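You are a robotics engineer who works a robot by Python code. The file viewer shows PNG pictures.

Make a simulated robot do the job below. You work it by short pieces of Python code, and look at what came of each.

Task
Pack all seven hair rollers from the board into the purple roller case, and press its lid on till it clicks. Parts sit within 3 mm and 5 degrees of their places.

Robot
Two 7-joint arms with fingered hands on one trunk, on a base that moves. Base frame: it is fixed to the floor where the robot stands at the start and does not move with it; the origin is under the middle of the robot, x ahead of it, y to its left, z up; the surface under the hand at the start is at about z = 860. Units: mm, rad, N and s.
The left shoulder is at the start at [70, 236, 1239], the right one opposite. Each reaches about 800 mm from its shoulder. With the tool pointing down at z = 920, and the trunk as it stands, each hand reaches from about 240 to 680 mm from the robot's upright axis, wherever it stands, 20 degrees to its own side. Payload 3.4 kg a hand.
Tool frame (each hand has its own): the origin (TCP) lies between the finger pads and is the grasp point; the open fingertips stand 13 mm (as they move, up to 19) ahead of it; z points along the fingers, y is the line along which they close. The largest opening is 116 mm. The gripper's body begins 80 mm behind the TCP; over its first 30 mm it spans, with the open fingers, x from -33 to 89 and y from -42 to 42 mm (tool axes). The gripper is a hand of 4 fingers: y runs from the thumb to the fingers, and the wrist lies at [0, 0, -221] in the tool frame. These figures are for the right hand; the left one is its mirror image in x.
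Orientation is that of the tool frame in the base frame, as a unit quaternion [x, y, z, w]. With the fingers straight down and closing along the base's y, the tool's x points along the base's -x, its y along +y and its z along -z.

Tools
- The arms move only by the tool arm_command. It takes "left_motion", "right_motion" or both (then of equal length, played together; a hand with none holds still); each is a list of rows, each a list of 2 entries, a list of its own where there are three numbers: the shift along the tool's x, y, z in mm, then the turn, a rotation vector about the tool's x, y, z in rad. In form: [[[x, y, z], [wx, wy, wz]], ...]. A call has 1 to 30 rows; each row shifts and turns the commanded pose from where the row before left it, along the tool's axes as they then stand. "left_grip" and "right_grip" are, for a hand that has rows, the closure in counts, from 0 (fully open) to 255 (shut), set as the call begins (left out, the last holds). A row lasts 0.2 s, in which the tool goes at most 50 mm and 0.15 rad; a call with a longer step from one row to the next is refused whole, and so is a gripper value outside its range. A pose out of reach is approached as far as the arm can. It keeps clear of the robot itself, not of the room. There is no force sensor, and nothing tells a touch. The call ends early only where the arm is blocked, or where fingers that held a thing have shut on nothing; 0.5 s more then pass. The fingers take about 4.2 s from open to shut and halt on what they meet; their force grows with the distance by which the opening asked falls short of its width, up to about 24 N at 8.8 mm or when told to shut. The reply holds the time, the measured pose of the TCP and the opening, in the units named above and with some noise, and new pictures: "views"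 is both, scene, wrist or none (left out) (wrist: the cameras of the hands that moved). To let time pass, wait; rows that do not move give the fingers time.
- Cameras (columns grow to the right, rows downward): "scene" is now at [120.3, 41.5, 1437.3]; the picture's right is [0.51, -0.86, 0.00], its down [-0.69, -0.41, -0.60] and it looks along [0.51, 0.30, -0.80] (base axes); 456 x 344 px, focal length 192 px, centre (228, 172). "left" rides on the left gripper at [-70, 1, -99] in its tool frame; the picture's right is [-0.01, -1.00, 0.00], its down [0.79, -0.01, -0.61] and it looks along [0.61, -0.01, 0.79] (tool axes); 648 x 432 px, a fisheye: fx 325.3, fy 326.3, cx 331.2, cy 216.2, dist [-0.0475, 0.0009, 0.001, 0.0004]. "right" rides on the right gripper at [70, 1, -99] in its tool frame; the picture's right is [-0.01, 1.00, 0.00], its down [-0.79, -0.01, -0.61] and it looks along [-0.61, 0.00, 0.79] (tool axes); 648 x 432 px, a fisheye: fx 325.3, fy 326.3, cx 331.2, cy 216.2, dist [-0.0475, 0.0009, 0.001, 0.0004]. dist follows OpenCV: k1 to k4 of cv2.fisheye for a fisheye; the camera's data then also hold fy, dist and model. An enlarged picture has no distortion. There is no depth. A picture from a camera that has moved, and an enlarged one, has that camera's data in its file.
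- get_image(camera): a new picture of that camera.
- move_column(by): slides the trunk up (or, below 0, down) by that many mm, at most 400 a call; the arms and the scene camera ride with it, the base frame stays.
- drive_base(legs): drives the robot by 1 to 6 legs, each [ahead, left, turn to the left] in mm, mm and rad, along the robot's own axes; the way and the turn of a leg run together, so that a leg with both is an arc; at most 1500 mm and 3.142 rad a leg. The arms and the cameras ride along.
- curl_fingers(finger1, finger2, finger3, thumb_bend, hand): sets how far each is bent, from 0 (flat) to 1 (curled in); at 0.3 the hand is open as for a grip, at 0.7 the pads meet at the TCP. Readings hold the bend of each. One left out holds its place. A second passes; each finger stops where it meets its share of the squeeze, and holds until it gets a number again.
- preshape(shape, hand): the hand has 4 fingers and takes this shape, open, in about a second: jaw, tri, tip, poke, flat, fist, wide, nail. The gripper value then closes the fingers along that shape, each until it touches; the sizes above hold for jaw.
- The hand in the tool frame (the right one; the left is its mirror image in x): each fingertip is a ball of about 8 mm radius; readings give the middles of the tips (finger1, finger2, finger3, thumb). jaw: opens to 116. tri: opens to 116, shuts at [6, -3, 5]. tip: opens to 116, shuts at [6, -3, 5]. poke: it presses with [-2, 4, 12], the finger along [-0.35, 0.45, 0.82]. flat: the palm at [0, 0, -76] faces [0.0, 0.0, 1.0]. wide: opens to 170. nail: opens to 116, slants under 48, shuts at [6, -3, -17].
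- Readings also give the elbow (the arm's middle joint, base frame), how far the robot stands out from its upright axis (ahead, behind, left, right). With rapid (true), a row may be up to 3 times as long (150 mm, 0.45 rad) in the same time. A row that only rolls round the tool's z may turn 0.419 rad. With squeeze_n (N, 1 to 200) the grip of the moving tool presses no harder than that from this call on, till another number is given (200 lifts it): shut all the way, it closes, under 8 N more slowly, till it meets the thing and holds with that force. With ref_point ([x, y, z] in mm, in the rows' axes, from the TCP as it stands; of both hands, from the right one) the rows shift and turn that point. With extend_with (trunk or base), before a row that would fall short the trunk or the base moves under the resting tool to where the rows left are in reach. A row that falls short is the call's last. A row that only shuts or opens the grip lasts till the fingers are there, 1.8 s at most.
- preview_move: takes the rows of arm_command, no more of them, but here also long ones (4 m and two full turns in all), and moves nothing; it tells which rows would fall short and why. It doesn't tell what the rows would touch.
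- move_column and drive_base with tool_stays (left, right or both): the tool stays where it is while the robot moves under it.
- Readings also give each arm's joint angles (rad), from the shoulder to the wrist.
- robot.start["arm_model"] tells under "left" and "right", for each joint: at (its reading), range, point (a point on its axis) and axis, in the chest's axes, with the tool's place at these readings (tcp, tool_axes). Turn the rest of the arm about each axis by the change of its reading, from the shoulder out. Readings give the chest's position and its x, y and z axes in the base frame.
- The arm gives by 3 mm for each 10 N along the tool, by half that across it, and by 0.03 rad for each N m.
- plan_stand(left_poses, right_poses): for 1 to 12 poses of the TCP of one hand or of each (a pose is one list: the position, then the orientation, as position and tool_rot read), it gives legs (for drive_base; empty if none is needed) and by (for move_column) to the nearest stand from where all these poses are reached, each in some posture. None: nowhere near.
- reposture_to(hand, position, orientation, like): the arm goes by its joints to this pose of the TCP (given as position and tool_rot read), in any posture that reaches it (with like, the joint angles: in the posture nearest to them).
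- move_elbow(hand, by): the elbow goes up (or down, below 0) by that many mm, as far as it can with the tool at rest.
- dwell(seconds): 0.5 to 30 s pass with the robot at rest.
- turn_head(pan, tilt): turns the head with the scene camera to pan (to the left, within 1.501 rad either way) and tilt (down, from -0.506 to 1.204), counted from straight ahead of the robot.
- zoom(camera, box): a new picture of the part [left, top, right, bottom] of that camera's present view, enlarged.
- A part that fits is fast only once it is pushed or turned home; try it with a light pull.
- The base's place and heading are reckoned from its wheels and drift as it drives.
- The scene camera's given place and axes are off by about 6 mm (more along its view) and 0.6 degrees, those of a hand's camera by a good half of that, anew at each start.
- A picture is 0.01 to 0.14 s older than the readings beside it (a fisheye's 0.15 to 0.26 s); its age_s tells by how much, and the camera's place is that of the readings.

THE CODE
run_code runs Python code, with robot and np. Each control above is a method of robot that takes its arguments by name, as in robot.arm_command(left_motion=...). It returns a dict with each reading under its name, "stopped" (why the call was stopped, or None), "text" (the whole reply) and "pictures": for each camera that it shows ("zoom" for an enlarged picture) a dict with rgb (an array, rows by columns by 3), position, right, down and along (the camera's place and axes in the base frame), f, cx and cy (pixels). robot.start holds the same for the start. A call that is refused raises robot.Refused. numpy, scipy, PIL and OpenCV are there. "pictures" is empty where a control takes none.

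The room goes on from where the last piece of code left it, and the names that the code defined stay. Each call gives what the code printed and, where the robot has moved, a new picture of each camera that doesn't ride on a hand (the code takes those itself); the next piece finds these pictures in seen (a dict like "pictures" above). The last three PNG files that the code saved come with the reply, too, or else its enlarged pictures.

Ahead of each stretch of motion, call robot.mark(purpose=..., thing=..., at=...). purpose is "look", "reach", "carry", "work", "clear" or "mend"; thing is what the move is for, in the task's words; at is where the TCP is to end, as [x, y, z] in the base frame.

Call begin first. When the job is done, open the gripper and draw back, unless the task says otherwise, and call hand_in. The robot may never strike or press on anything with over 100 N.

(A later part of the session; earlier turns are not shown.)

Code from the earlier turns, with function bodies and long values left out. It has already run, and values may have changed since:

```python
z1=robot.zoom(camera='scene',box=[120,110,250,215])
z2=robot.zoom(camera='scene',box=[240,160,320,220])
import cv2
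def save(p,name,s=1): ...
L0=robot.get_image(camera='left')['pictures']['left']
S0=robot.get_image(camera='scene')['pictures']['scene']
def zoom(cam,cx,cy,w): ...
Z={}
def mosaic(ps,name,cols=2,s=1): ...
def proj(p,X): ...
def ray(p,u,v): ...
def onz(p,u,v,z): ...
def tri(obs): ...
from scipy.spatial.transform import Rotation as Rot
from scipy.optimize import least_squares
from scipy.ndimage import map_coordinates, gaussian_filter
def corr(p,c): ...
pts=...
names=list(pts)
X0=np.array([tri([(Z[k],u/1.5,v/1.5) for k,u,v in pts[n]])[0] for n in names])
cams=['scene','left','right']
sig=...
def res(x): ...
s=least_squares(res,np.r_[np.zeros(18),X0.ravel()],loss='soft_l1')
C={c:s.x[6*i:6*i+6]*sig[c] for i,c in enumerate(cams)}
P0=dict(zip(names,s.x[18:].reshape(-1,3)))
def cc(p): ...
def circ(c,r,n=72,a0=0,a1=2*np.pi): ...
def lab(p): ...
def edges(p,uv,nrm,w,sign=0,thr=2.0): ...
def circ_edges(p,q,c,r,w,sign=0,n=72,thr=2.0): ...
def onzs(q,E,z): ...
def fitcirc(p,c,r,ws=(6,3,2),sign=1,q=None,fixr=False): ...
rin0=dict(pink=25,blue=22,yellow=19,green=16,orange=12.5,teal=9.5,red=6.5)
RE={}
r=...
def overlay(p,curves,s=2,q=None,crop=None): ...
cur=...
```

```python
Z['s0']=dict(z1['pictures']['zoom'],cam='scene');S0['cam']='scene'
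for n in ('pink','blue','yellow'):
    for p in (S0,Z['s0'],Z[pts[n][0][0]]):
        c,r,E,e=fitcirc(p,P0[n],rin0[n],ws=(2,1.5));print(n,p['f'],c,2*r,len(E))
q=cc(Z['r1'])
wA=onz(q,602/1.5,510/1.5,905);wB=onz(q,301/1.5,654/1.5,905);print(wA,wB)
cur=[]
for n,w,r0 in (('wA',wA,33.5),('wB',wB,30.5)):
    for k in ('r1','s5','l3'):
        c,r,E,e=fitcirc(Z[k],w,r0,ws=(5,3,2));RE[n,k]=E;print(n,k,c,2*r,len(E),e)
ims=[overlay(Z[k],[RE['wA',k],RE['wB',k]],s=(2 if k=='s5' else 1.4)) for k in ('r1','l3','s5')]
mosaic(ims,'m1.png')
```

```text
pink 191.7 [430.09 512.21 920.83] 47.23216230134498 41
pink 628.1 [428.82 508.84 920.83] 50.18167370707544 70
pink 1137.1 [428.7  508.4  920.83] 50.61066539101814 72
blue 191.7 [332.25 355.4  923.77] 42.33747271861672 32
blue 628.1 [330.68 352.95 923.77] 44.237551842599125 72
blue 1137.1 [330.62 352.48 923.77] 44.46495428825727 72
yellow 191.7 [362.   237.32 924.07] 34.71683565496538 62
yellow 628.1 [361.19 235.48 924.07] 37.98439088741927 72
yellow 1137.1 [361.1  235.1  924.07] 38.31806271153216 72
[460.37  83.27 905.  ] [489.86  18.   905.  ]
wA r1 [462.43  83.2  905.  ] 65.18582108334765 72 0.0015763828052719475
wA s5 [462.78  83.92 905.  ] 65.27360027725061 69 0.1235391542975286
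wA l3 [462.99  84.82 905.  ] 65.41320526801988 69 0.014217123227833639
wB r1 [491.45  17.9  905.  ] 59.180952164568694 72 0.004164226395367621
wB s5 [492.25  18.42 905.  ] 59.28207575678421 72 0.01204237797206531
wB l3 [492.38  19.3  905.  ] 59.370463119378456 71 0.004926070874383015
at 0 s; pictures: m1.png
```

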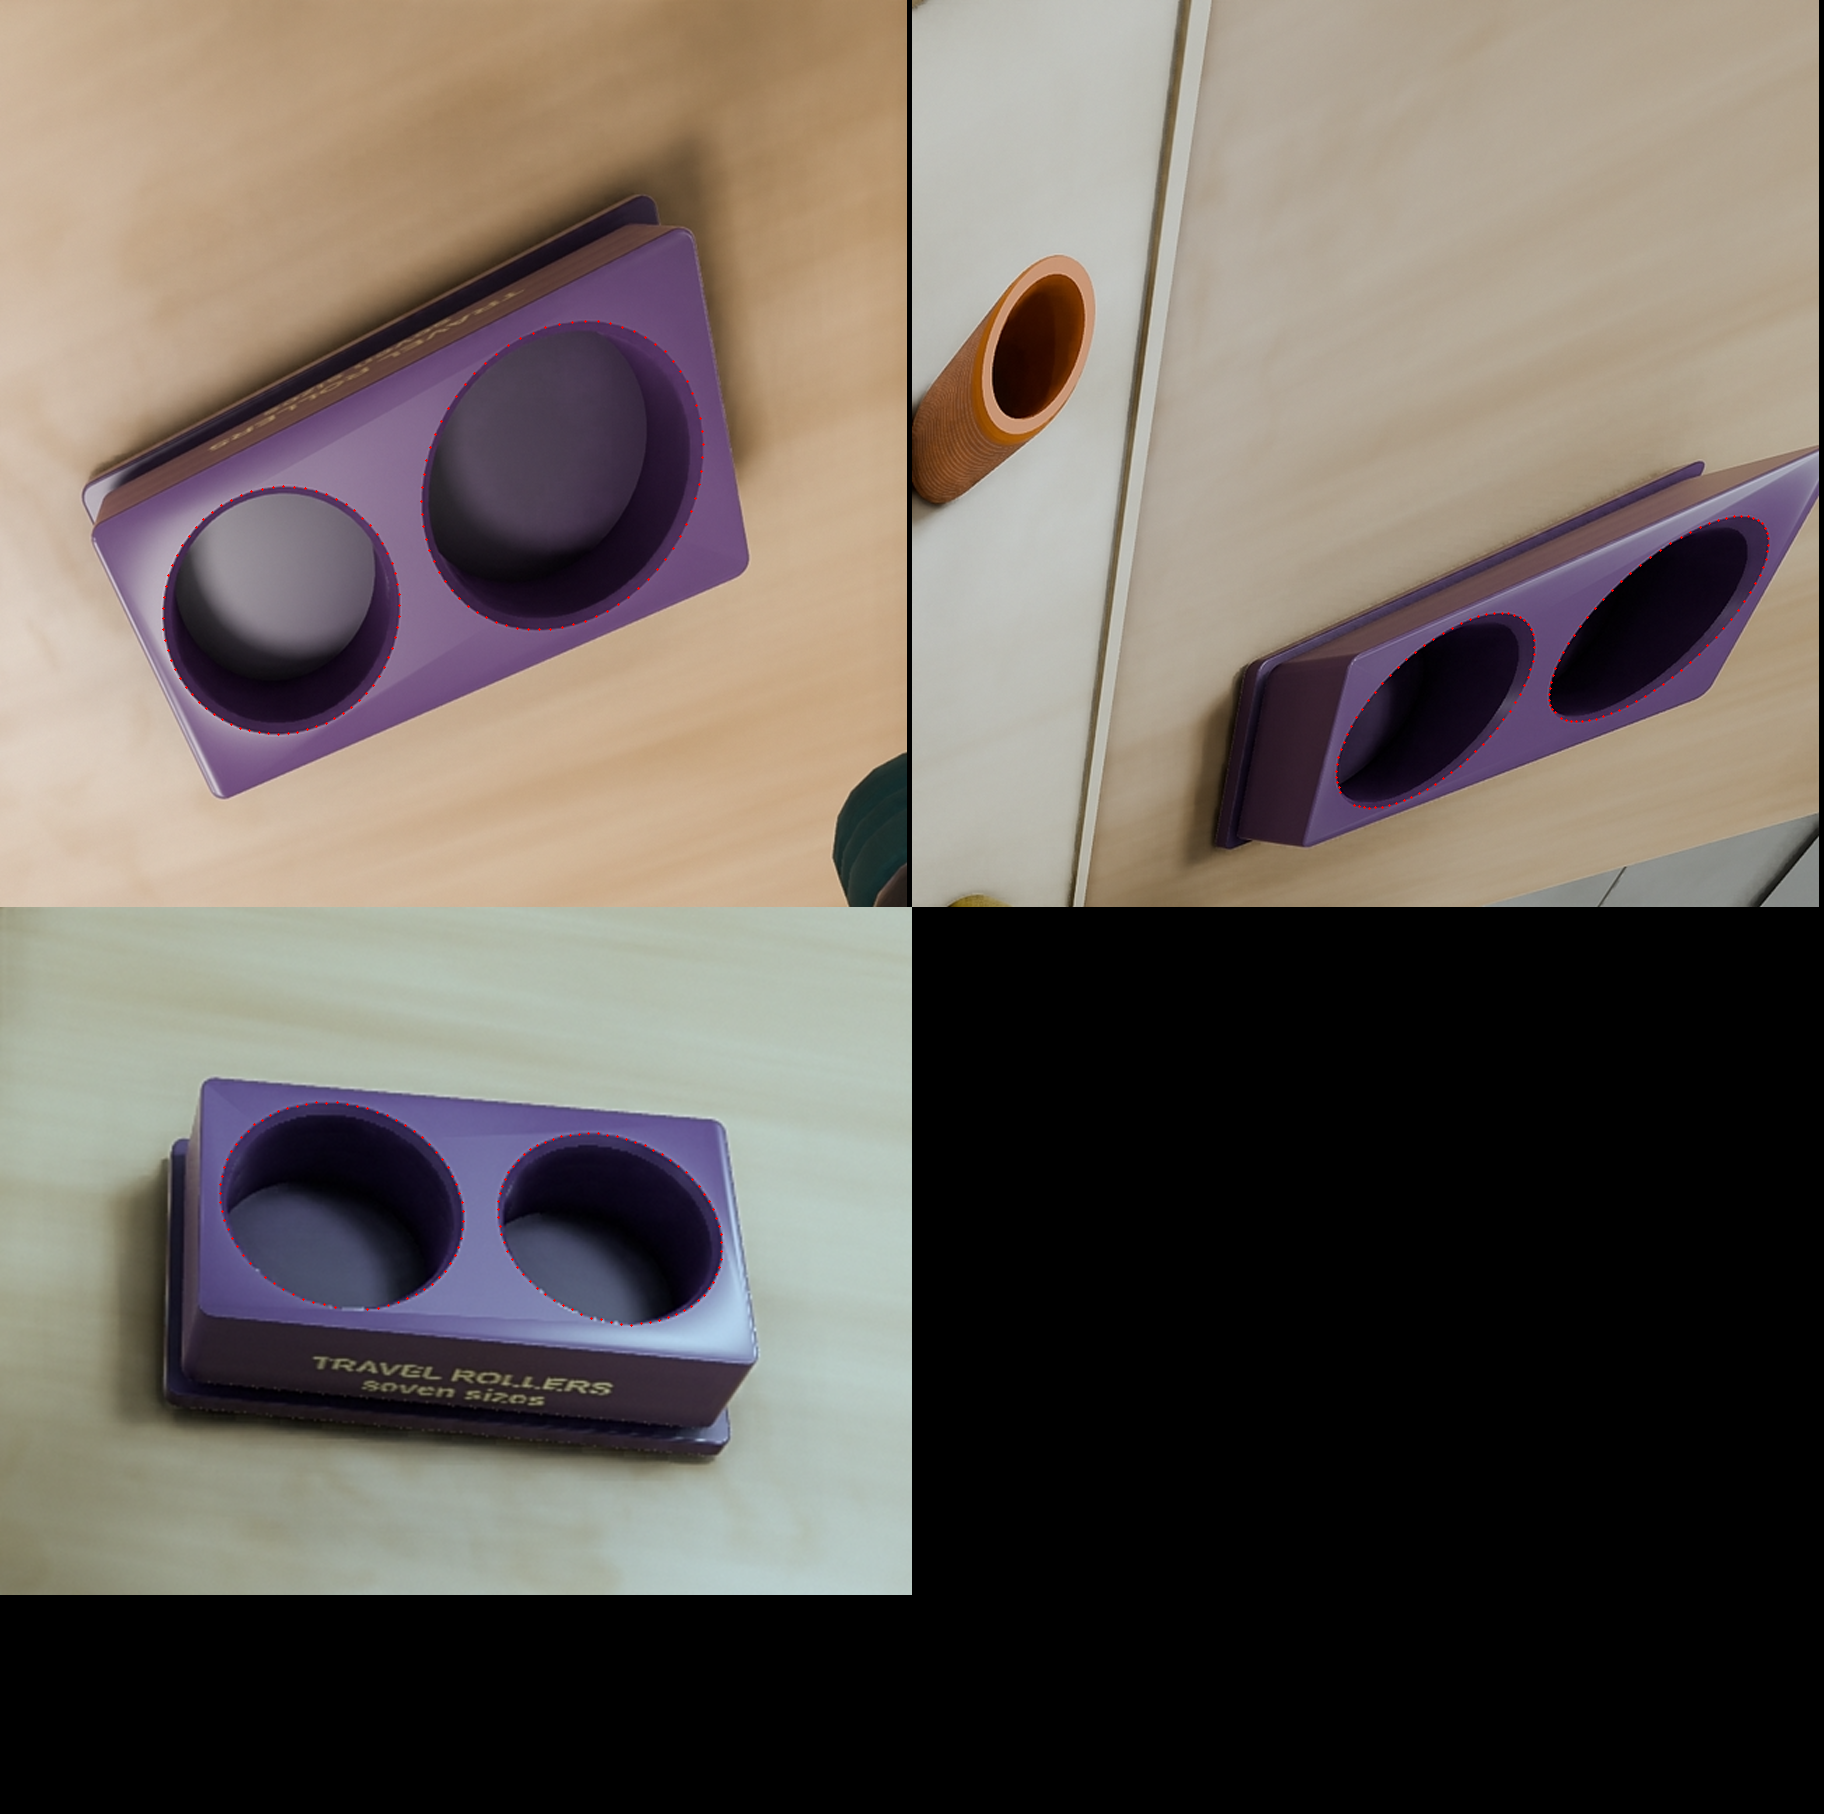

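```python
_corr=corr
def corr(p,c):
    R=np.c_[p['right'],p['down'],p['along']]
    U,_,Vt=np.linalg.svd(R);R=U@Vt
    q={k:v for k,v in p.items() if k not in('rgb','lab')};q['position']=p['position']+R@c[:3]
    R=R@Rot.from_rotvec(c[3:6]).as_matrix()
    q['right'],q['down'],q['along']=R.T
    q['cx']=p['cx']-.5;q['cy']=p['cy']-.5
    return q
def rays(q,E):
    if q.get('model')=='fisheye': return np.array([ray(q,u,v) for u,v in E])
    d=((E[:,0]-q['cx'])/q['f'])[:,None]*q['right']+((E[:,1]-q['cy'])/q['f'])[:,None]*q['down']+q['along']
    return d/np.linalg.norm(d,axis=1)[:,None]
def onzs(q,E,z):
    d=rays(q,E);return q['position']+d*((z-q['position'][2])/d[:,2])[:,None]
RN=list(rin0);ON=RN+['wA','wB']
OB={n:np.r_[P0[n][:2],rin0[n]] for n in RN};OB['wA']=np.array([462.6,83.6,32.6]);OB['wB']=np.array([492,18.4,29.6])
def ba(eqz=True):
    def res(x):
        Cc={c:x[6*i:6*i+6]*sig[c] for i,c in enumerate(cams)};O=x[20:].reshape(-1,4)
        r=[x[:18],O[:,3]/(0.05 if eqz else 5)];Q={k:corr(p,Cc[p['cam']]) for k,p in Z.items()}
        for (n,k),E in RE.items():
            o=O[ON.index(n)];X=onzs(Q[k],E[::3],(x[18] if n in RN else x[19])+o[3])
            r.append((np.hypot(X[:,0]-o[0],X[:,1]-o[1])-o[2])/.5)
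        return np.concatenate(r)
    s=least_squares(res,np.r_[np.zeros(18),922,905,np.array([np.r_[OB[n][:3],0] for n in ON]).ravel()],loss='soft_l1')
    sd=np.sqrt(np.diag(np.linalg.inv(s.jac.T@s.jac)))
    print('rms',res(s.x)[27:].std()*.5,'z',s.x[18:20],sd[18:22])
    Cc={c:s.x[6*i:6*i+6]*sig[c] for i,c in enumerate(cams)}
    for c in cams: print(c,Cc[c][:3],np.degrees(Cc[c][3:]))
    O=dict(zip(ON,s.x[20:].reshape(-1,4)))
    for n in ON: print(n,O[n])
    return Cc,O,s.x[18],s.x[19]
ba(False)
C,OB,ZT,ZC=ba(True)
for n in names[7:]: print(n,tri([(cc(Z[k]),u/1.5-.5,v/1.5-.5) for k,u,v in pts[n]]))
```

```text
rms 0.10183329515802488 z [926.2  905.79] [3.55 4.69 2.13 2.39]
scene [0.6  4.19 0.55] [-0.25  0.2   0.38]
left [ 0.14  1.07 -1.28] [-0.01 -0.01  0.03]
right [0.58 0.48 4.27] [-0.08  0.37  0.08]
pink [427.36 505.65  25.16  -0.03]
blue [330.78 352.59  22.18  -0.25]
yellow [360.87 235.84  19.15  -0.32]
green [328.82 488.54  16.13  -0.21]
orange [547.8  308.5   13.06   0.1 ]
teal [479.51 590.06  10.02   0.42]
red [571.06 474.56   6.92   0.29]
wA [462.48  85.45  32.61   0.03]
wB [491.72  20.19  29.58  -0.03]
rms 0.10650714847554615 z [925.74 905.58] [2.9  3.   2.03 2.34]
scene [0.59 3.44 0.18] [-0.37  0.2   0.4 ]
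left [ 0.16  1.04 -0.93] [-0.07  0.01  0.06]
right [0.58 0.5  4.07] [0.02 0.3  0.05]
pink [426.89 505.45  25.15  -0.  ]
blue [330.28 352.39  22.18  -0.  ]
yellow [360.35 235.6   19.15  -0.  ]
green [328.34 488.36  16.13  -0.  ]
orange [547.37 308.22  13.06   0.  ]
teal [479.19 590.12  10.03   0.01]
red [570.66 474.34   6.91  -0.  ]
wA [461.92  85.09  32.62   0.  ]
wB [491.15  19.81  29.59  -0.  ]
knob (array([485.43, 395.01, 920.87]), [np.float64(0.8041730960326382), np.float64(0.8041730960327097)])
lidA (array([400.45, 403.23, 900.  ]), [np.float64(1.0397441383014974), np.float64(0.09355349950113435), np.float64(0.983761710792962)])
lidB (array([434.38, 327.  , 899.34]), [np.float64(0.2542328814447678), np.float64(0.06950921413860159), np.float64(0.2183256048987474)])
lidC (array([570.61, 386.2 , 903.4 ]), [np.float64(0.6483866056696584), np.float64(0.6483866056692968)])
lidD (array([539.87, 465.94, 900.49]), [np.float64(0.40399190838374105), np.float64(0.4039919083838493)])
lidAb (array([399.6 , 403.67, 865.25]), [np.float64(0.19561881481600196), np.float64(0.19561881481587937)])
lidBb (array([434.97, 327.84, 864.45]), [np.float64(0.23809757958242367), np.float64(0.2380975795825158)])
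cA (array([412.32, 104.2 , 905.8 ]), [np.float64(0.27350508068586343), np.float64(0.9889887453814211), np.float64(1.1345959256105305)])
cB (array([470.59, -26.73, 905.63]), [np.float64(0.3993348684348283), np.float64(0.4489313287951602), np.float64(0.07028693548427489)])
cC (array([538.3 ,   3.75, 907.75]), [np.float64(0.07055337129008285), np.float64(0.07055337129010399)])
cD (array([481.34, 135.01, 905.44]), [np.float64(0.04254676448490309), np.float64(0.05315155295326671), np.float64(0.05381793148530224)])
board (array([318.84, 151.71, 868.06]), [np.float64(0.2188870221172304), np.float64(0.21888702211731412)])
at 0 s; pictures: none, as the robot has not moved
```

```python
def sil(q,c,R,z0,z1,n=80,ch=0):
    # outline of an upright cylinder
    X=np.r_[circ([c[0],c[1],z0+ch],R,180),circ([c[0],c[1],z1-ch],R,180),circ([c[0],c[1],z0],R-ch*.6,180),circ([c[0],c[1],z1],R-ch*.6,180)]
    return cv2.convexHull(proj(q,X).astype(np.float32))[:,0]
def resample(h,n):
    h=np.r_[h,h[:1]].astype(float);s=np.r_[0,np.cumsum(np.linalg.norm(np.diff(h,axis=0),axis=1))];t=np.linspace(0,s[-1],n,endpoint=False)
    uv=np.c_[np.interp(t,s,h[:,0]),np.interp(t,s,h[:,1])]
    tg=np.roll(uv,-1,0)-np.roll(uv,1,0);nr=np.c_[tg[:,1],-tg[:,0]];nr/=np.linalg.norm(nr,axis=1)[:,None]
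    if np.mean(np.sum(nr*(uv-uv.mean(0)),1))<0: nr=-nr
    return uv,nr
def hdist(h,E): return np.array([cv2.pointPolygonTest(h.astype(np.float32),(float(u),float(v)),True) for u,v in E])
ims=[]
for n,k in (('yellow','l2'),('blue','l2'),('green','l1'),('pink','l1'),('orange','s2'),('yellow','r2'),('yellow','s3'),('pink','s1')):
    p=Z[k];q=cc(p);x=np.array([OB[n][2]+3.8,865.])
    for w in (6,3):
        E,_=edges(p,*resample(sil(q,OB[n],x[0],x[1],ZT,ch=1.5),100),w)
        x=least_squares(lambda x:hdist(sil(q,OB[n],x[0],x[1],ZT,ch=1.5),E),x,loss='cauchy',f_scale=.5,diff_step=[1e-3,1e-4]).x
    print(n,k,'OD',2*x[0],'bottom',x[1])
for zf in (866,):
    cur=[]
    for n in ('wA','wB'):
        cur+=[circ([*OB[n][:2],zf],OB[n][2]-1.5,40),circ([*OB[n][:2],ZC-3],OB[n][2]-1.5,40)]
    for k in ('r1','s5'):
        p=dict(Z[k]);p['rgb']=(255*(p['rgb']/255.)**.55).astype(np.uint8)
        ims.append(overlay(p,cur,s=2 if k=='r1' else 3))
mosaic([ims[0][250:1200,50:1150],ims[1][100:950,150:1250]],'m1.png')
```

```text
yellow l2 OD 46.296005551150394 bottom 865.7326320363487
blue l2 OD 51.99159802825782 bottom 864.8014664461338
green l1 OD 39.89494962613117 bottom 864.510556572988
pink l1 OD 58.08190654469039 bottom 863.2360464195943
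orange s2 OD 34.30103704358095 bottom 865.3634352714638
yellow r2 OD 46.17044163981986 bottom 865.3284609192232
yellow s3 OD 46.32766640512696 bottom 865.5972812266382
pink s1 OD 58.61846694154472 bottom 865.2829703909755
at 0 s; pictures: none, as the robot has not moved
```

View /workdir/runs/start0/m1.png

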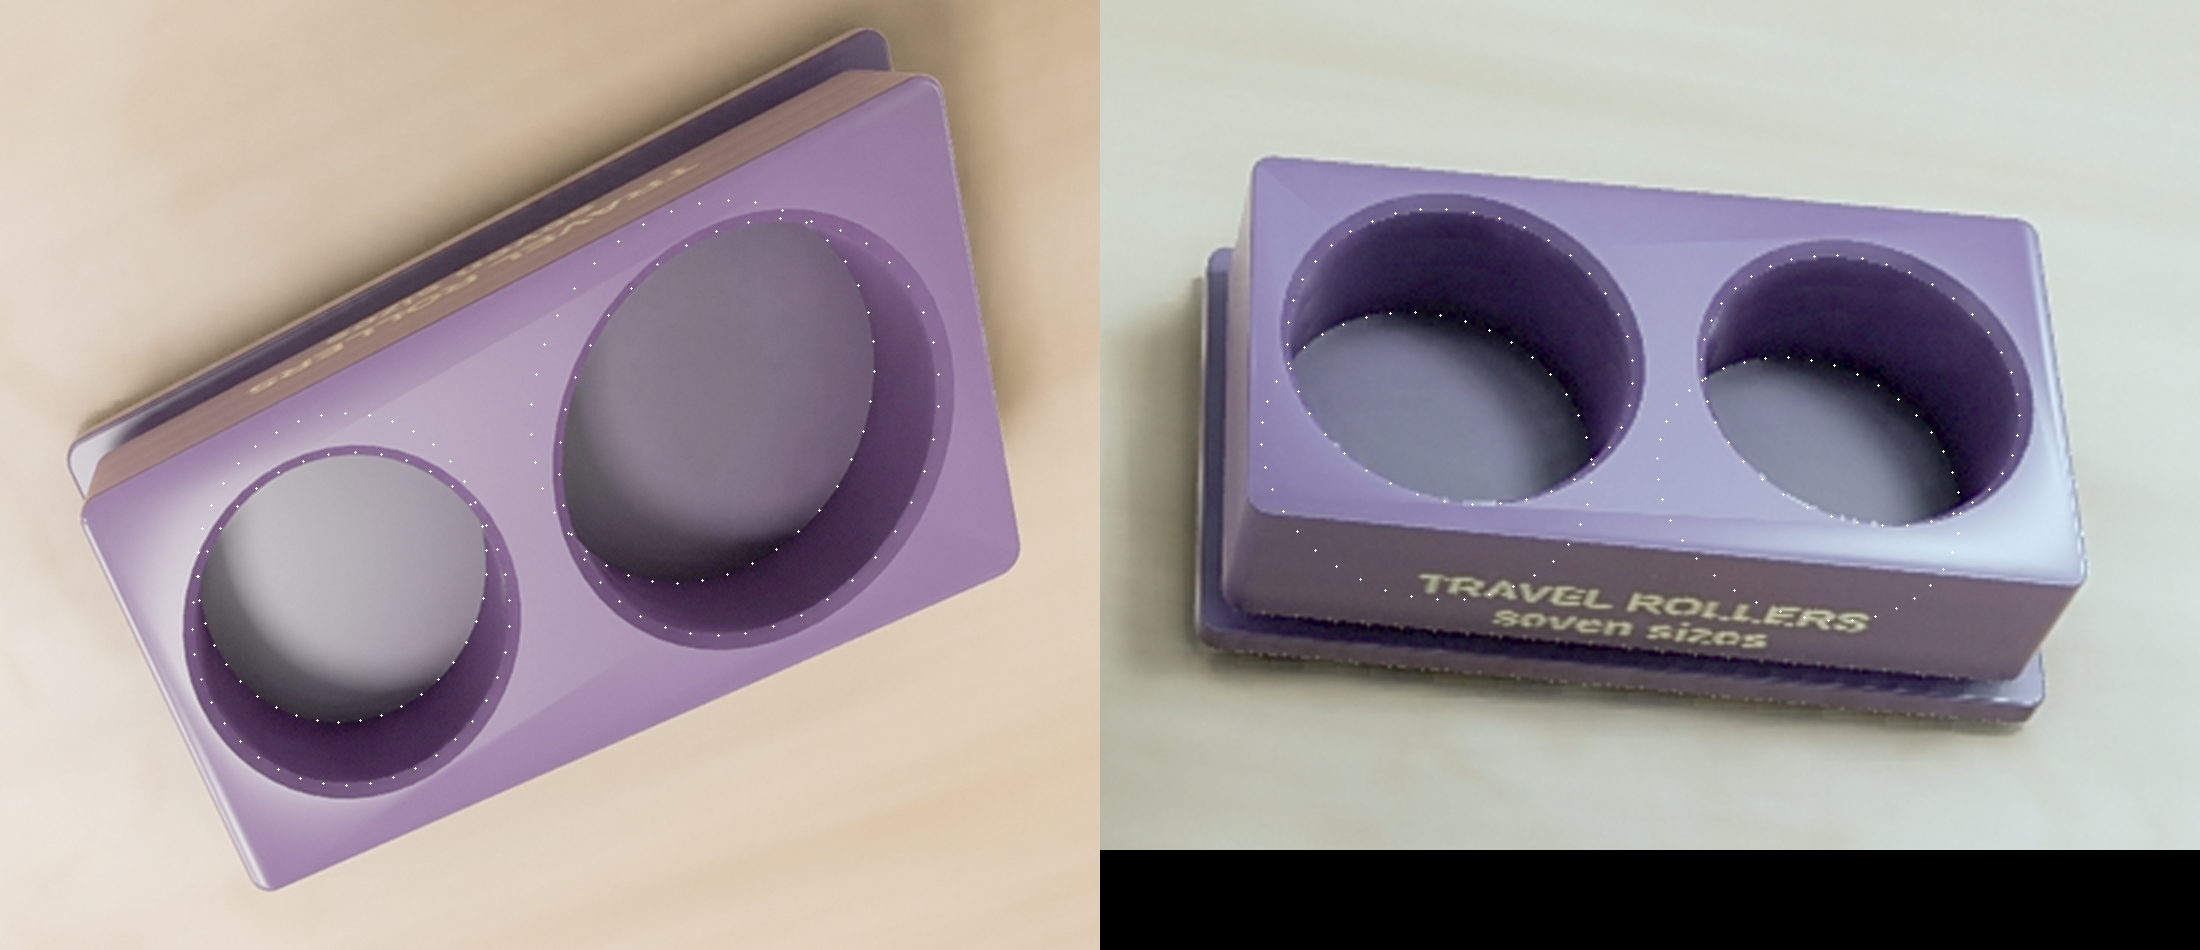

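```python
cnt=[0]
def show(ims,cols=2,s=1):
    cnt[0]+=1;mosaic(ims,'v%03d.png'%cnt[0],cols=min(cols,len(ims)),s=s)
_zoom=zoom
def zoom(cam,cx,cy,w):
    p=_zoom(cam,cx,cy,w);p['cam']=cam;return p
t1=zoom('scene',168,115,100);t2=zoom('right',610,215,76)
show([overlay(t1,[],2),overlay(t2,[],1.3)])
def Ryaw(a): return Rot.from_euler('z',a,degrees=True)*Rot.from_quat([0,1,0,0])
last=robot.start
CMD={h:[np.array(last[h+'_position'],float),Rot.from_quat(last[h+'_tool_rot'])] for h in('left','right')}
def rows_from(p,R,poses):
    rows=[]
    for p2,R2 in poses:
        rows.append([R.inv().apply(np.array(p2)-p).tolist(),(R.inv()*R2).as_rotvec().tolist()]);p,R=np.array(p2,float),R2
    return rows
def prev(h,poses):
    return robot.preview_move(**{h+'_motion':rows_from(*CMD[h],[(p,Ryaw(a)) for p,a in poses])})['text']
print(prev('right',[([335,-160,1055],55)]))
print(prev('left',[([571,474,1000],-30),([571,474,920],-30),([571,474,1010],-30),([479,590,1010],-20),([479,590,920],-20),([479,590,1010],-20),([462,250,1010],-66)]))
```

```text
every row is in reach
right fingertips at the last pose, as now bent (base frame): [[269.0, -138.0, 1050.0], [291.0, -107.0, 1050.0], [399.0, -183.0, 1050.0], [377.0, -214.0, 1050.0]]
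every row is in reach
left fingertips at the last pose, as now bent (base frame): [[528.0, 258.0, 1006.0], [513.0, 293.0, 1006.0], [392.0, 239.0, 1006.0], [407.0, 204.0, 1006.0]]
at 0 s; pictures: scene, v001.png
```

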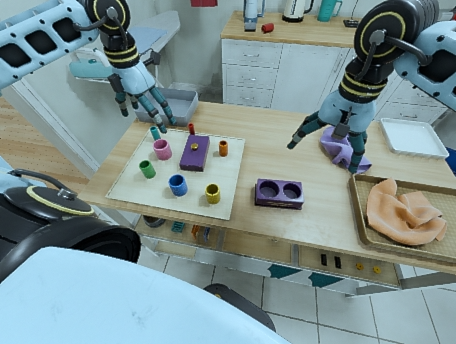

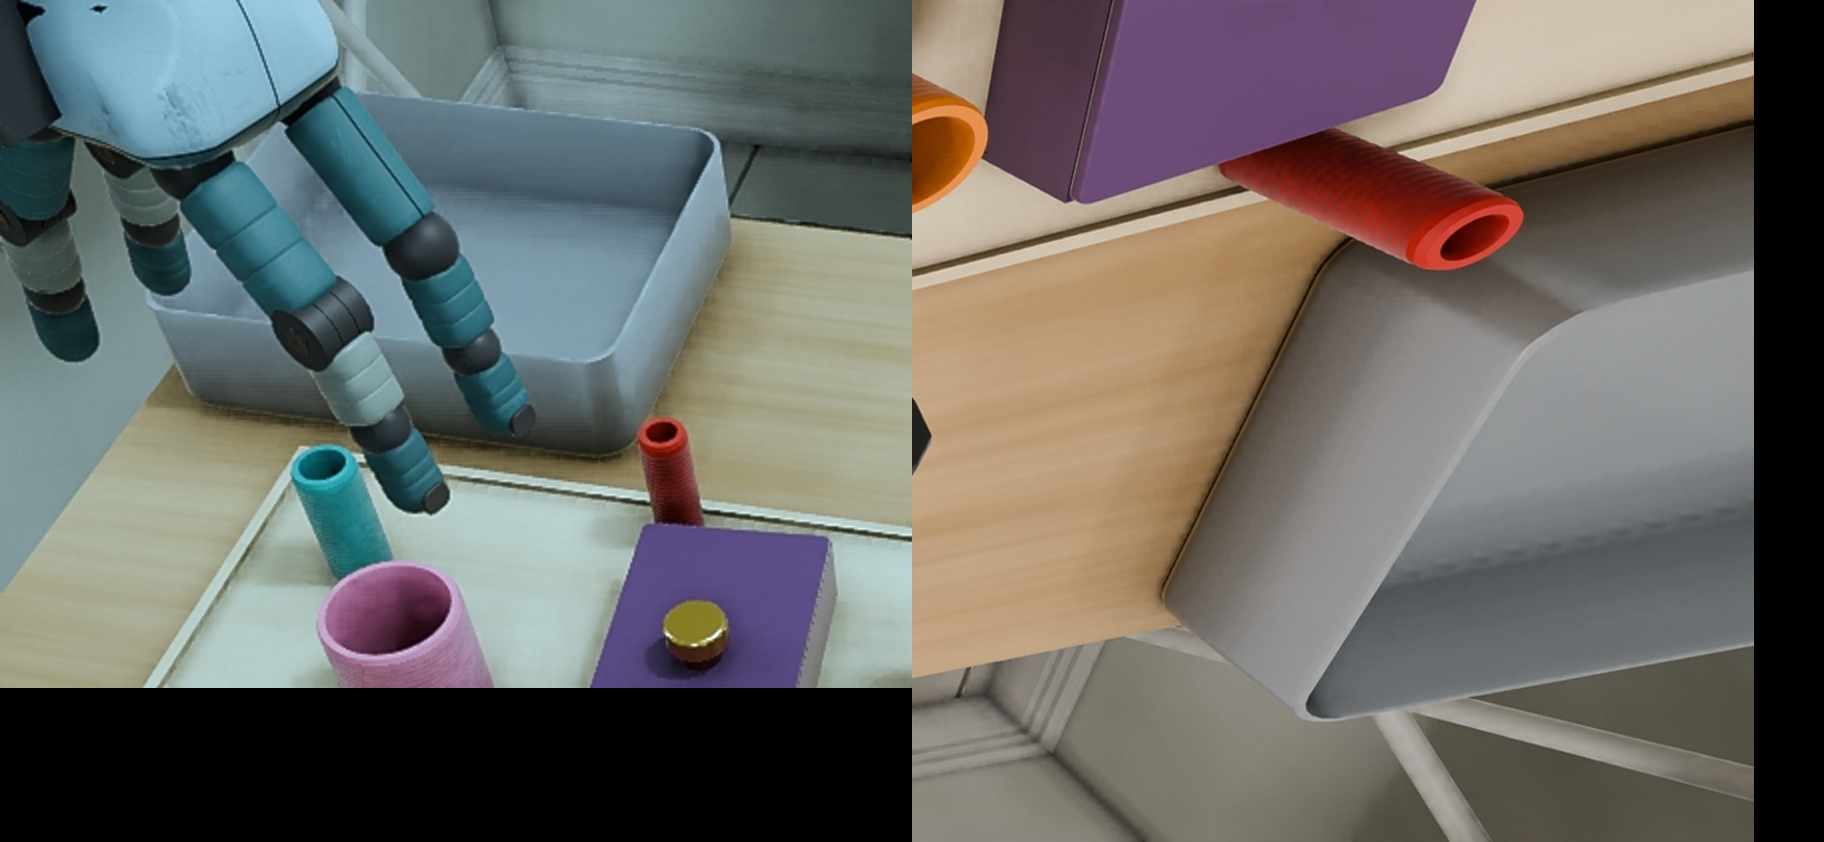

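```python
print('tub corner',tri([(cc(t1),605/2,358/2),(cc(t2),(1540-912)/1.3,335/1.3)]))
def path(p0,R0,wps,R1,vmax=42,wmax=.135,n=None,rnd=35,rot_span=(0,1)):
    P=[np.array(p0,float)]+[np.array(w,float) for w in wps];D=[P[0]]
    for i in range(1,len(P)-1):
        a,b,c=P[i-1],P[i],P[i+1];la,lc=np.linalg.norm(a-b),np.linalg.norm(c-b)
        s=b+(a-b)*min(rnd,la*(.9 if i==1 else .5))/la;e=b+(c-b)*min(rnd,lc*(.9 if i==len(P)-2 else .5))/lc
        D+=[(1-t)**2*s+2*t*(1-t)*b+t*t*e for t in np.linspace(0,1,15)]
    D=np.array(D+[P[-1]]);S=np.r_[0,np.cumsum(np.linalg.norm(np.diff(D,axis=0),axis=1))]
    rv=(R0.inv()*R1).as_rotvec();ang=np.linalg.norm(rv)/(rot_span[1]-rot_span[0])
    def prof(n):
        v=np.minimum(np.minimum(np.arange(1,n+1),np.arange(n,0,-1))/3,1.0);return np.cumsum(v)/v.sum(),v.max()/v.sum()
    m=n or 1
    while prof(m)[1]*S[-1]>vmax or prof(m)[1]*ang>wmax: m+=1
    out=[]
    for u in prof(m)[0]:
        ur=np.clip((u-rot_span[0])/(rot_span[1]-rot_span[0]),0,1)
        out.append((np.array([np.interp(u*S[-1],S,D[:,k]) for k in range(3)]),R0*Rot.from_rotvec(rv*ur)))
    return out
def report(r,hs=('left',)):
    for h in hs:
        R=Rot.from_quat(r[h+'_tool_rot'])
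        print(h,'t',r['clock'],'stop',r['stopped'],'pos',np.array(r[h+'_position']),'err',np.array(r[h+'_position'])-CMD[h][0],'rot err deg',np.degrees((R*CMD[h][1].inv()).as_rotvec()),'gap',r[h+'_finger_gap'])
        if h=='left': print('  tips',np.array(r[h+'_fingertips']).tolist(),'bend',r[h+'_bend'])
def play(left=None,right=None,**kw):
    global last
    a={};hs=[]
    for h,ps in (('left',left),('right',right)):
        if ps: a[h+'_motion']=rows_from(*CMD[h],ps);hs.append(h)
    r=robot.arm_command(**a,**kw)
    for h,ps in (('left',left),('right',right)):
        if ps: CMD[h]=[np.array(ps[-1][0]),ps[-1][1]]
    last=r;report(r,hs)
    if r['stopped']: print(r['text'])
    return r
def gripfor(gap): return int(round(255*(1-gap/116)))
tgt=[571,474,965]
robot.mark(purpose='reach',thing='red hair roller',at=tgt)
r=robot.preshape(shape='tri',hand='left');report(r)
pl=path(*CMD['left'],[[565,472,1030],tgt],Ryaw(-30),rnd=80)
pr=path(*CMD['right'],[[335,-160,1055]],Ryaw(55),n=len(pl))
pl=path(*CMD['left'],[[565,472,1030],tgt],Ryaw(-30),rnd=80,n=len(pr))
r=play(pl,pr,left_grip=gripfor(48))
print(r['text'])
def img(cam):
    p=robot.get_image(camera=cam)['pictures'][cam];p['cam']=cam;return p
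L1=img('left');R1=img('right')
show([L1,R1],s=1.4)
```

```text
tub corner (array([608.73, 536.76, 916.2 ]), [np.float64(0.3646308998595515), np.float64(0.36463089985948643)])
left t 0.9 stop None pos [ 377.1  428.6 1116.4] err [ 0.4 -0.2  0.4] rot err deg [0. 0. 0.] gap 116.2
  tips [[-19.6, 66.0, 4.6], [19.3, 65.7, 5.4], [19.3, -66.5, 4.4], [-19.4, -65.8, 4.5]] bend [0.3, 0.3, 0.3, 0.3]
left t 5.2 stop None pos [569.3 474.6 966.6] err [-1.7  0.6  1.6] rot err deg [ 0.14  0.08 -0.02] gap 48.1
  tips [[-18.9, 31.6, 5.3], [18.4, 31.8, 5.1], [18.9, -32.1, 5.1], [-19.0, -33.0, 4.6]] bend [0.53, 0.53, 0.53, 0.54]
right t 5.2 stop None pos [ 334.2 -158.8 1053.4] err [-0.8  1.2 -1.6] rot err deg [ 0.15 -0.05  0.03] gap 116.0
clock: 5.2
left_position: [569.3, 474.6, 966.6]
left_tool_rot: [0.259, 0.966, 0.001, -0.001]
left_finger_gap: 48.1
left_shape: tri
left_bend: [0.53, 0.53, 0.53, 0.54]
left_fingertips: [[-18.9, 31.6, 5.3], [18.4, 31.8, 5.1], [18.9, -32.1, 5.1], [-19.0, -33.0, 4.6]]
left_joint angles: [1.342, 0.859, -1.286, 0.813, -1.758, 1.545, -2.159]
left_elbow: [267.0, 426.2, 1202.5]
right_position: [334.2, -158.8, 1053.4]
right_tool_rot: [-0.462, 0.887, 0.001, 0.001]
right_finger_gap: 116.0
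right_shape: jaw
right_bend: [0.3, 0.3, 0.3, 0.3]
right_fingertips: [[19.3, 66.1, 4.9], [-19.2, 66.0, 4.0], [-19.0, -65.3, 4.5], [18.6, -66.0, 5.0]]
right_joint angles: [1.536, 0.993, -1.395, 2.361, -1.484, 1.684, 1.981]
right_elbow: [244.4, -450.2, 1238.2]
left joints allow a turn about the tool's z of: [0.698, -5.236]
right joints allow a turn about the tool's z of: [1.047, -4.887]
trunk travel left (down, up): [-746.0, 194.0]
robot x, y, heading: [-0.9, -1.3, 0.001]
stands out: [658.0, 263.0, 544.0, 514.0]
chest position: [3.6, 0.6, 1239.5]
chest axes: [[1.0, 0.0, -0.0028], [0.0, 1.0, -0.0006], [0.0028, 0.0006, 1.0]]
head pan, tilt: [0.531, 0.929]
at 5 s; pictures: scene, v002.png
```

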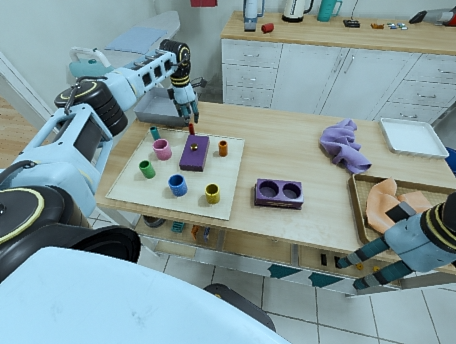

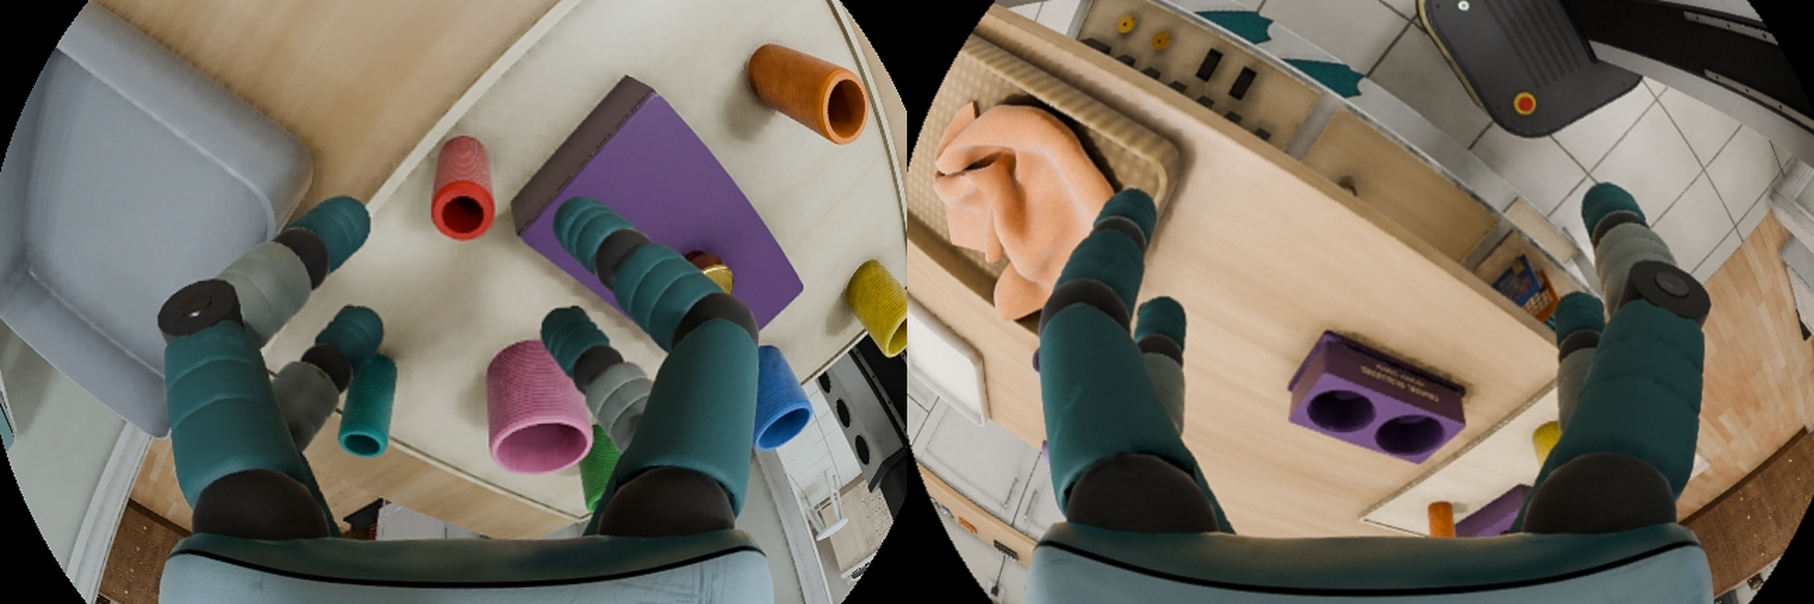

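```python
FULL={}
def zat(cam,X,w):
    key=(cam,last['clock'])
    if key not in FULL: FULL[key]=img(cam)
    u,v=proj(cc(FULL[key]),X)[0]
    W,H=(456,344) if cam=='scene' else (648,432)
    h=w*344/456 if cam=='scene' else w
    l=min(max(u-w/2,0),W-w); t=min(max(v-h/2,0),H-h)
    p=robot.zoom(camera=cam,box=[int(round(l)),int(round(t)),int(round(l+w)),int(round(t+h))])['pictures']['zoom']
    p['cam']=cam;p['st']=last['clock'];return p
for p in Z.values(): p['st']=0.0
def top(n): return np.r_[OB[n][:2],ZT if n in RN else ZC]
def addobs(cam,n,w,ws=(10,4,2)):
    p=zat(cam,top(n),w);k='%s%s_%s'%(cam[0],last['clock'],n)
    c,r,E,e=fitcirc(p,top(n),OB[n][2],ws=ws);print(k,c-top(n),'dr %.2f'%(r-OB[n][2]),len(E))
    if len(E)>45: Z[k]=p;RE[n,k]=E
    return overlay(p,[E],s=1)
ims=[addobs('left',n,w) for n,w in (('red',200),('pink',160),('teal',130),('orange',100))]
ims+=[addobs('right',n,110) for n in('wA','wB')]
for n in ('wA','wB','yellow','blue','green','pink','teal','red','orange'): addobs('scene',n,76,ws=(4,2))
show(ims,cols=3,s=.7)
def toolpose(r=None):
    r=r or last;return np.array(r['left_position']),Rot.from_quat(r['left_tool_rot'])
def t2b(X):
    p,R=toolpose();return p+R.apply(X)
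def ball(q,c,r):
    d=c-q['position'];d/=np.linalg.norm(d);a=np.cross(d,[0,0,1]);a/=np.linalg.norm(a);b=np.cross(d,a)
    t=np.linspace(0,2*np.pi,40);return c+r*(np.outer(np.cos(t),a)+np.outer(np.sin(t),b))
f1=zat('left',t2b([0,0,5]),260)
show([overlay(f1,[ball(cc(f1),t2b([sx*19,sy*32,5]),8) for sx in(-1,1) for sy in(-1,1)],s=2)])
```

```text
l5.2_red [-1.15  1.37  0.  ] dr -0.26 51
l5.2_pink [-2.36  1.78  0.  ] dr 0.28 72
l5.2_teal [-2.43  2.69  0.  ] dr 0.27 72
l5.2_orange [-1.25  0.79  0.  ] dr 0.21 72
r5.2_wA [-1.56  1.04  0.  ] dr -0.05 71
r5.2_wB [-1.61  1.07  0.  ] dr -0.08 71
s5.2_wA [ 0.04 -0.    0.  ] dr -0.04 72
s5.2_wB [ 0.01 -0.06  0.  ] dr -0.03 70
s5.2_yellow [-0.04 -0.07  0.  ] dr -0.05 72
s5.2_blue [-0.02  0.02  0.  ] dr -0.03 72
s5.2_green [ 0.02 -0.05  0.  ] dr -0.03 72
s5.2_pink [ 0.04 -0.06  0.  ] dr -0.01 72
s5.2_teal [0.13 0.04 0.  ] dr -0.05 72
s5.2_red [-0.04 -0.05  0.  ] dr 0.05 57
s5.2_orange [ 0.03 -0.04  0.  ] dr -0.03 72
at 5 s; pictures: v003.png, v004.png
```

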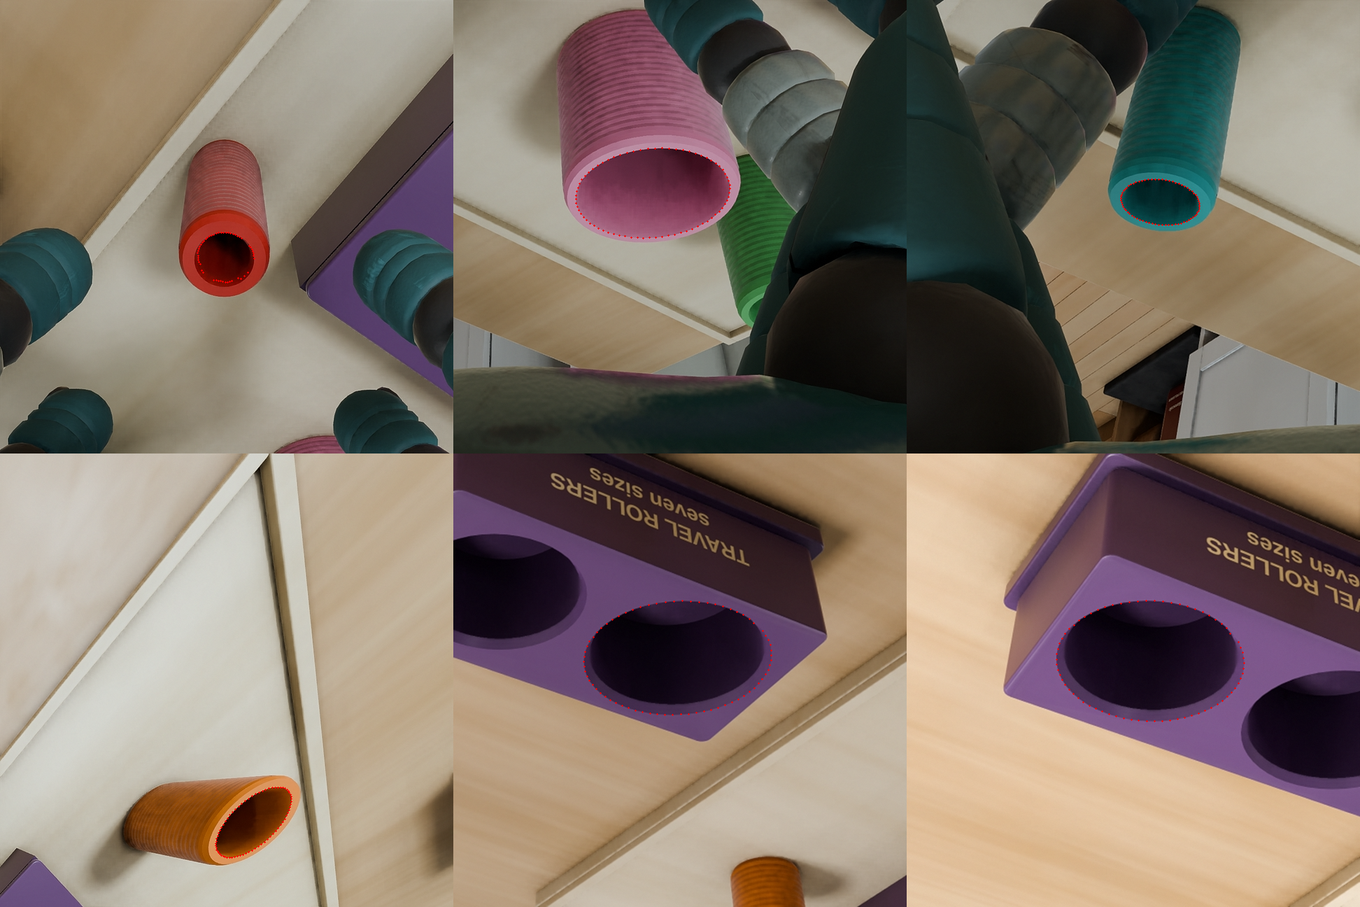

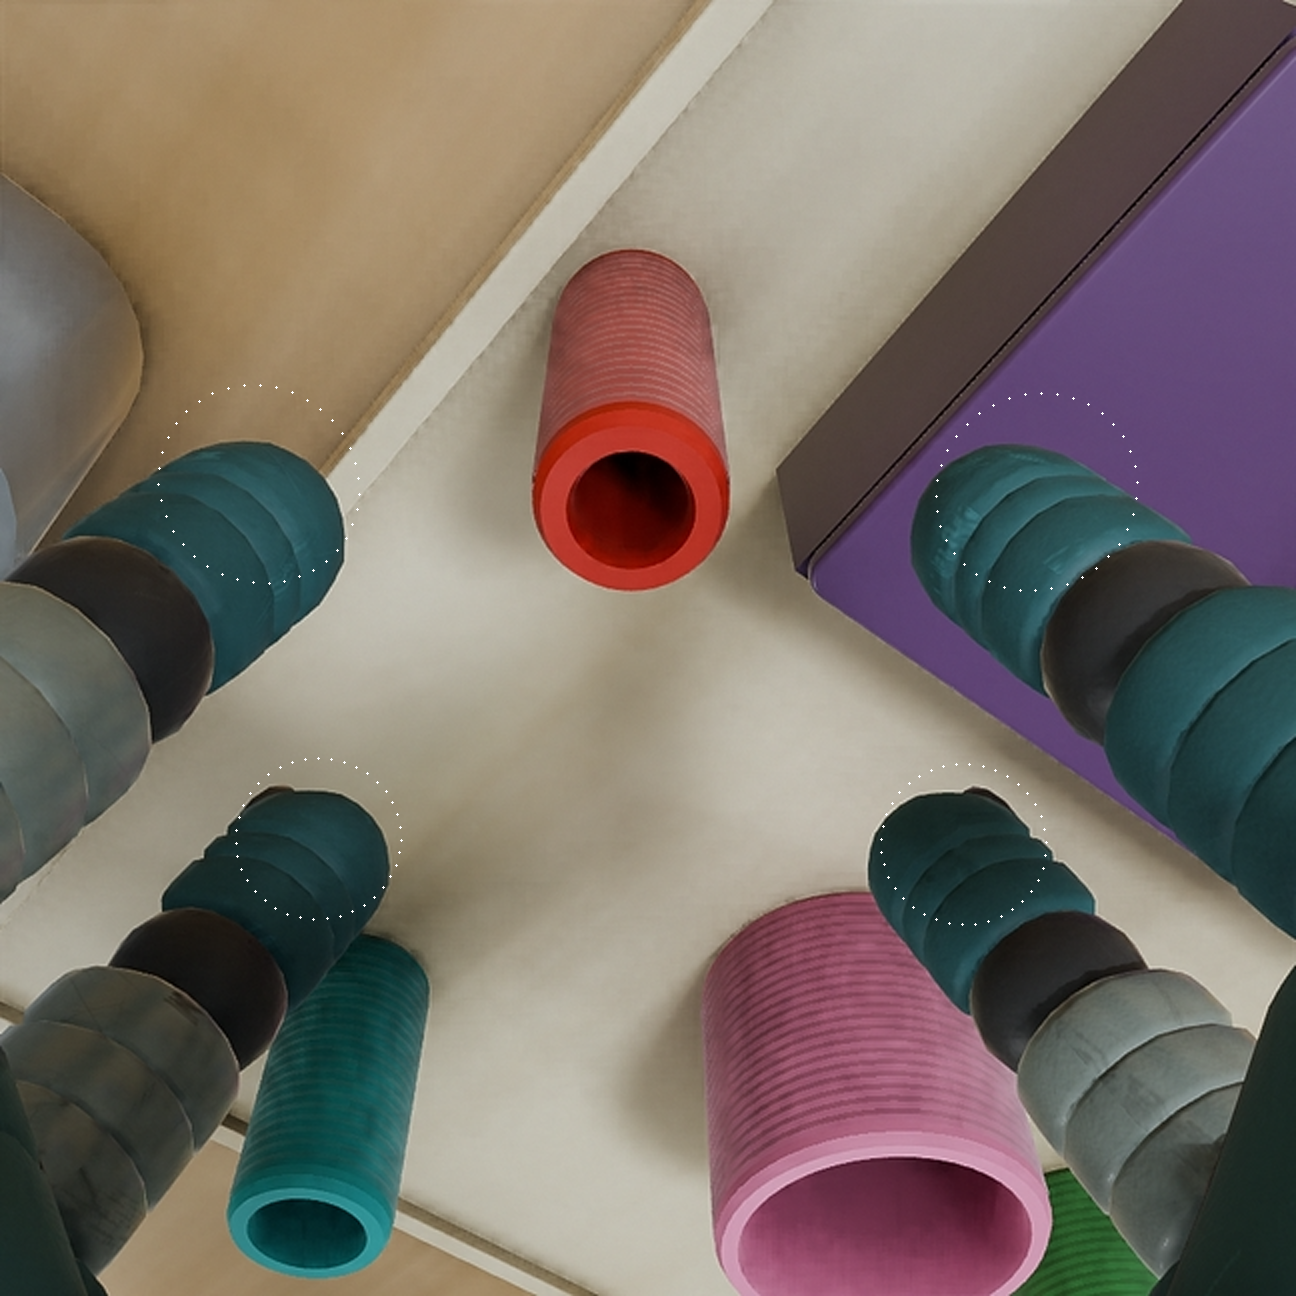

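```python
for r_,p_ in ((robot.start,L0),(last,L1)):
    p,R=toolpose(r_);print(R.inv().apply(p_['position']-p),R.inv().apply(p_['along'])*100,R.inv().apply(p_['right'])*100)
print(Z['s5.2_wA']['position'],Z['s5.2_wA']['along']*100)
def fitcirc(p,c,r,ws=(6,3,2),sign=1,q=None,fixr=False):
    q=q or cc(p);c=np.array(c,float);r0=r
    # coarse search first
    I=lab(p)[...,0];best=None
    pxmm=q['f']/((c-q['position'])@q['along']);span=ws[0]/pxmm*1.5
    for dx in np.linspace(-span,span,15):
        for dy in np.linspace(-span,span,15):
            c2=c+[dx,dy,0];d=max(span/7,1.2/pxmm)
            a=proj(q,circ(c2,r+d,36));b=proj(q,circ(c2,r-d,36))
            g=map_coordinates(I,[a[:,1],a[:,0]],order=1)-map_coordinates(I,[b[:,1],b[:,0]],order=1)
            sc=np.clip(g*sign if sign else np.abs(g),-25,25).sum()
            if best is None or sc>best[0]: best=(sc,c2)
    c=best[1]
    for w in (max(ws[0]/2,3),3,2):
        E,_=circ_edges(p,q,c,r,w,sign);X=onzs(q,E,c[2])
        f=lambda x:np.hypot(X[:,0]-x[0],X[:,1]-x[1])-(r0 if fixr else x[2])
        s=least_squares(f,[c[0],c[1],r],loss='cauchy',f_scale=.2)
        c[:2]=s.x[:2];r=s.x[2]
    e=f(s.x);good=np.abs(e)<.4
    return c,r,E[good],np.median(np.abs(e))
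addobs('left','red',200,ws=(14,))
def ba(stsig=(.6,.0015),extra=None,verbose=True):
    sts=sorted({(Z[k]['cam'],Z[k]['st']) for n,k in RE if Z[k]['cam']!='scene'});ns=len(sts);ss=np.r_[[stsig[0]]*3,[stsig[1]]*3]
    keys={k for n,k in RE};no=len(ON)*3
    def res(x):
        Cc={c:x[6*i:6*i+6]*sig[c] for i,c in enumerate(cams)};O=x[20:20+no].reshape(-1,3);S=dict(zip(sts,x[20+no:].reshape(-1,6)*ss))
        r=[x[:18],x[20+no:]];Q={k:corr(Z[k],Cc[Z[k]['cam']]+S.get((Z[k]['cam'],Z[k]['st']),0)) for k in keys}
        if extra: r.append(extra(Cc))
        for (n,k),E in RE.items():
            o=O[ON.index(n)];X=onzs(Q[k],E[::4],(x[18] if n in RN else x[19]))
            r.append((np.hypot(X[:,0]-o[0],X[:,1]-o[1])-o[2])/.4)
        return np.concatenate(r)
    s=least_squares(res,np.r_[np.zeros(18),ZT,ZC,np.array([OB[n][:3] for n in ON]).ravel(),np.zeros(6*ns)])
    sd=np.sqrt(np.diag(np.linalg.inv(s.jac.T@s.jac)))
    print('rms',res(s.x)[18+6*ns:].std()*.4,'z',s.x[18:20],sd[18:22])
    Cc={c:s.x[6*i:6*i+6]*sig[c] for i,c in enumerate(cams)}
    for i,c in enumerate(cams): print(c,Cc[c][:3],np.degrees(Cc[c][3:]),'+-',sd[6*i:6*i+3]*sig[c][:3],np.degrees(sd[6*i+3:6*i+6]*sig[c][3:]))
    O=dict(zip(ON,s.x[20:20+no].reshape(-1,3)));S=dict(zip(sts,s.x[20+no:].reshape(-1,6)*ss))
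    if verbose:
        for n in ON: print(n,O[n])
        for k in S: print(k,S[k][:3],np.degrees(S[k][3:]))
    return Cc,O,s.x[18],s.x[19]
C,OB,ZT,ZC=ba()
f2=zat('right',np.array(last['right_position']),420)
Rr=Rot.from_quat(last['right_tool_rot'])
show([overlay(f1,[ball(cc(f1),t2b([sx*19,sy*32,5]),8) for sx in(-1,1) for sy in(-1,1)],s=1.5),overlay(f2,[ball(cc(f2),last['right_position']+Rr.apply([sx*19,sy*66,5]),8) for sx in(-1,1) for sy in(-1,1)],s=1.5)])
f3=zat('scene',t2b([0,0,0]),60)
show([overlay(f3,[ball(cc(f3),t2b([sx*19,sy*32,5]),8) for sx in(-1,1) for sy in(-1,1)],s=3)])
```

```text
[-70.2    1.06 -98.94] [60.63 -0.5  79.51] [  -0.79 -100.     -0.01]
[-69.5    1.97 -98.47] [60.66 -0.54 79.49] [ -1.12 -99.99   0.18]
[ 120.8   40.1 1437.5] [ 51.4   30.26 -80.26]
l5.2_red [-1.63  1.97  0.  ] dr 0.34 68
rms 0.1110956227199605 z [926.74 906.52] [1.93 1.95 1.46 1.68]
scene [ 0.06  2.99 -0.21] [-0.35  0.2   0.44] +- [1.37 1.45 1.95] [0.04 0.09 0.1 ]
left [ 0.22  0.56 -1.79] [-0.1  -0.02  0.14] +- [1.47 1.46 1.75] [0.08 0.1  0.11]
right [0.73 0.73 3.09] [-0.01  0.21  0.09] +- [0.92 1.31 1.64] [0.08 0.1  0.11]
pink [426.96 505.93  25.2 ]
blue [330.21 352.98  22.19]
yellow [360.18 236.16  19.13]
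green [328.39 488.92  16.13]
orange [547.22 308.66  13.07]
teal [479.31 590.61  10.06]
red [570.58 474.79   7.01]
wA [461.62  85.71  32.6 ]
wB [490.77  20.42  29.56]
('left', 0.0) [-0.42  0.81 -0.07] [-0.03 -0.02 -0.05]
('left', 5.2) [ 0.44 -0.76  0.02] [0.02 0.01 0.08]
('right', 0.0) [ 0.41 -0.08  0.13] [0.02 0.08 0.01]
('right', 5.2) [-0.34  0.15 -0.04] [-0.02 -0.05 -0.  ]
at 5 s; pictures: v005.png, v006.png
```

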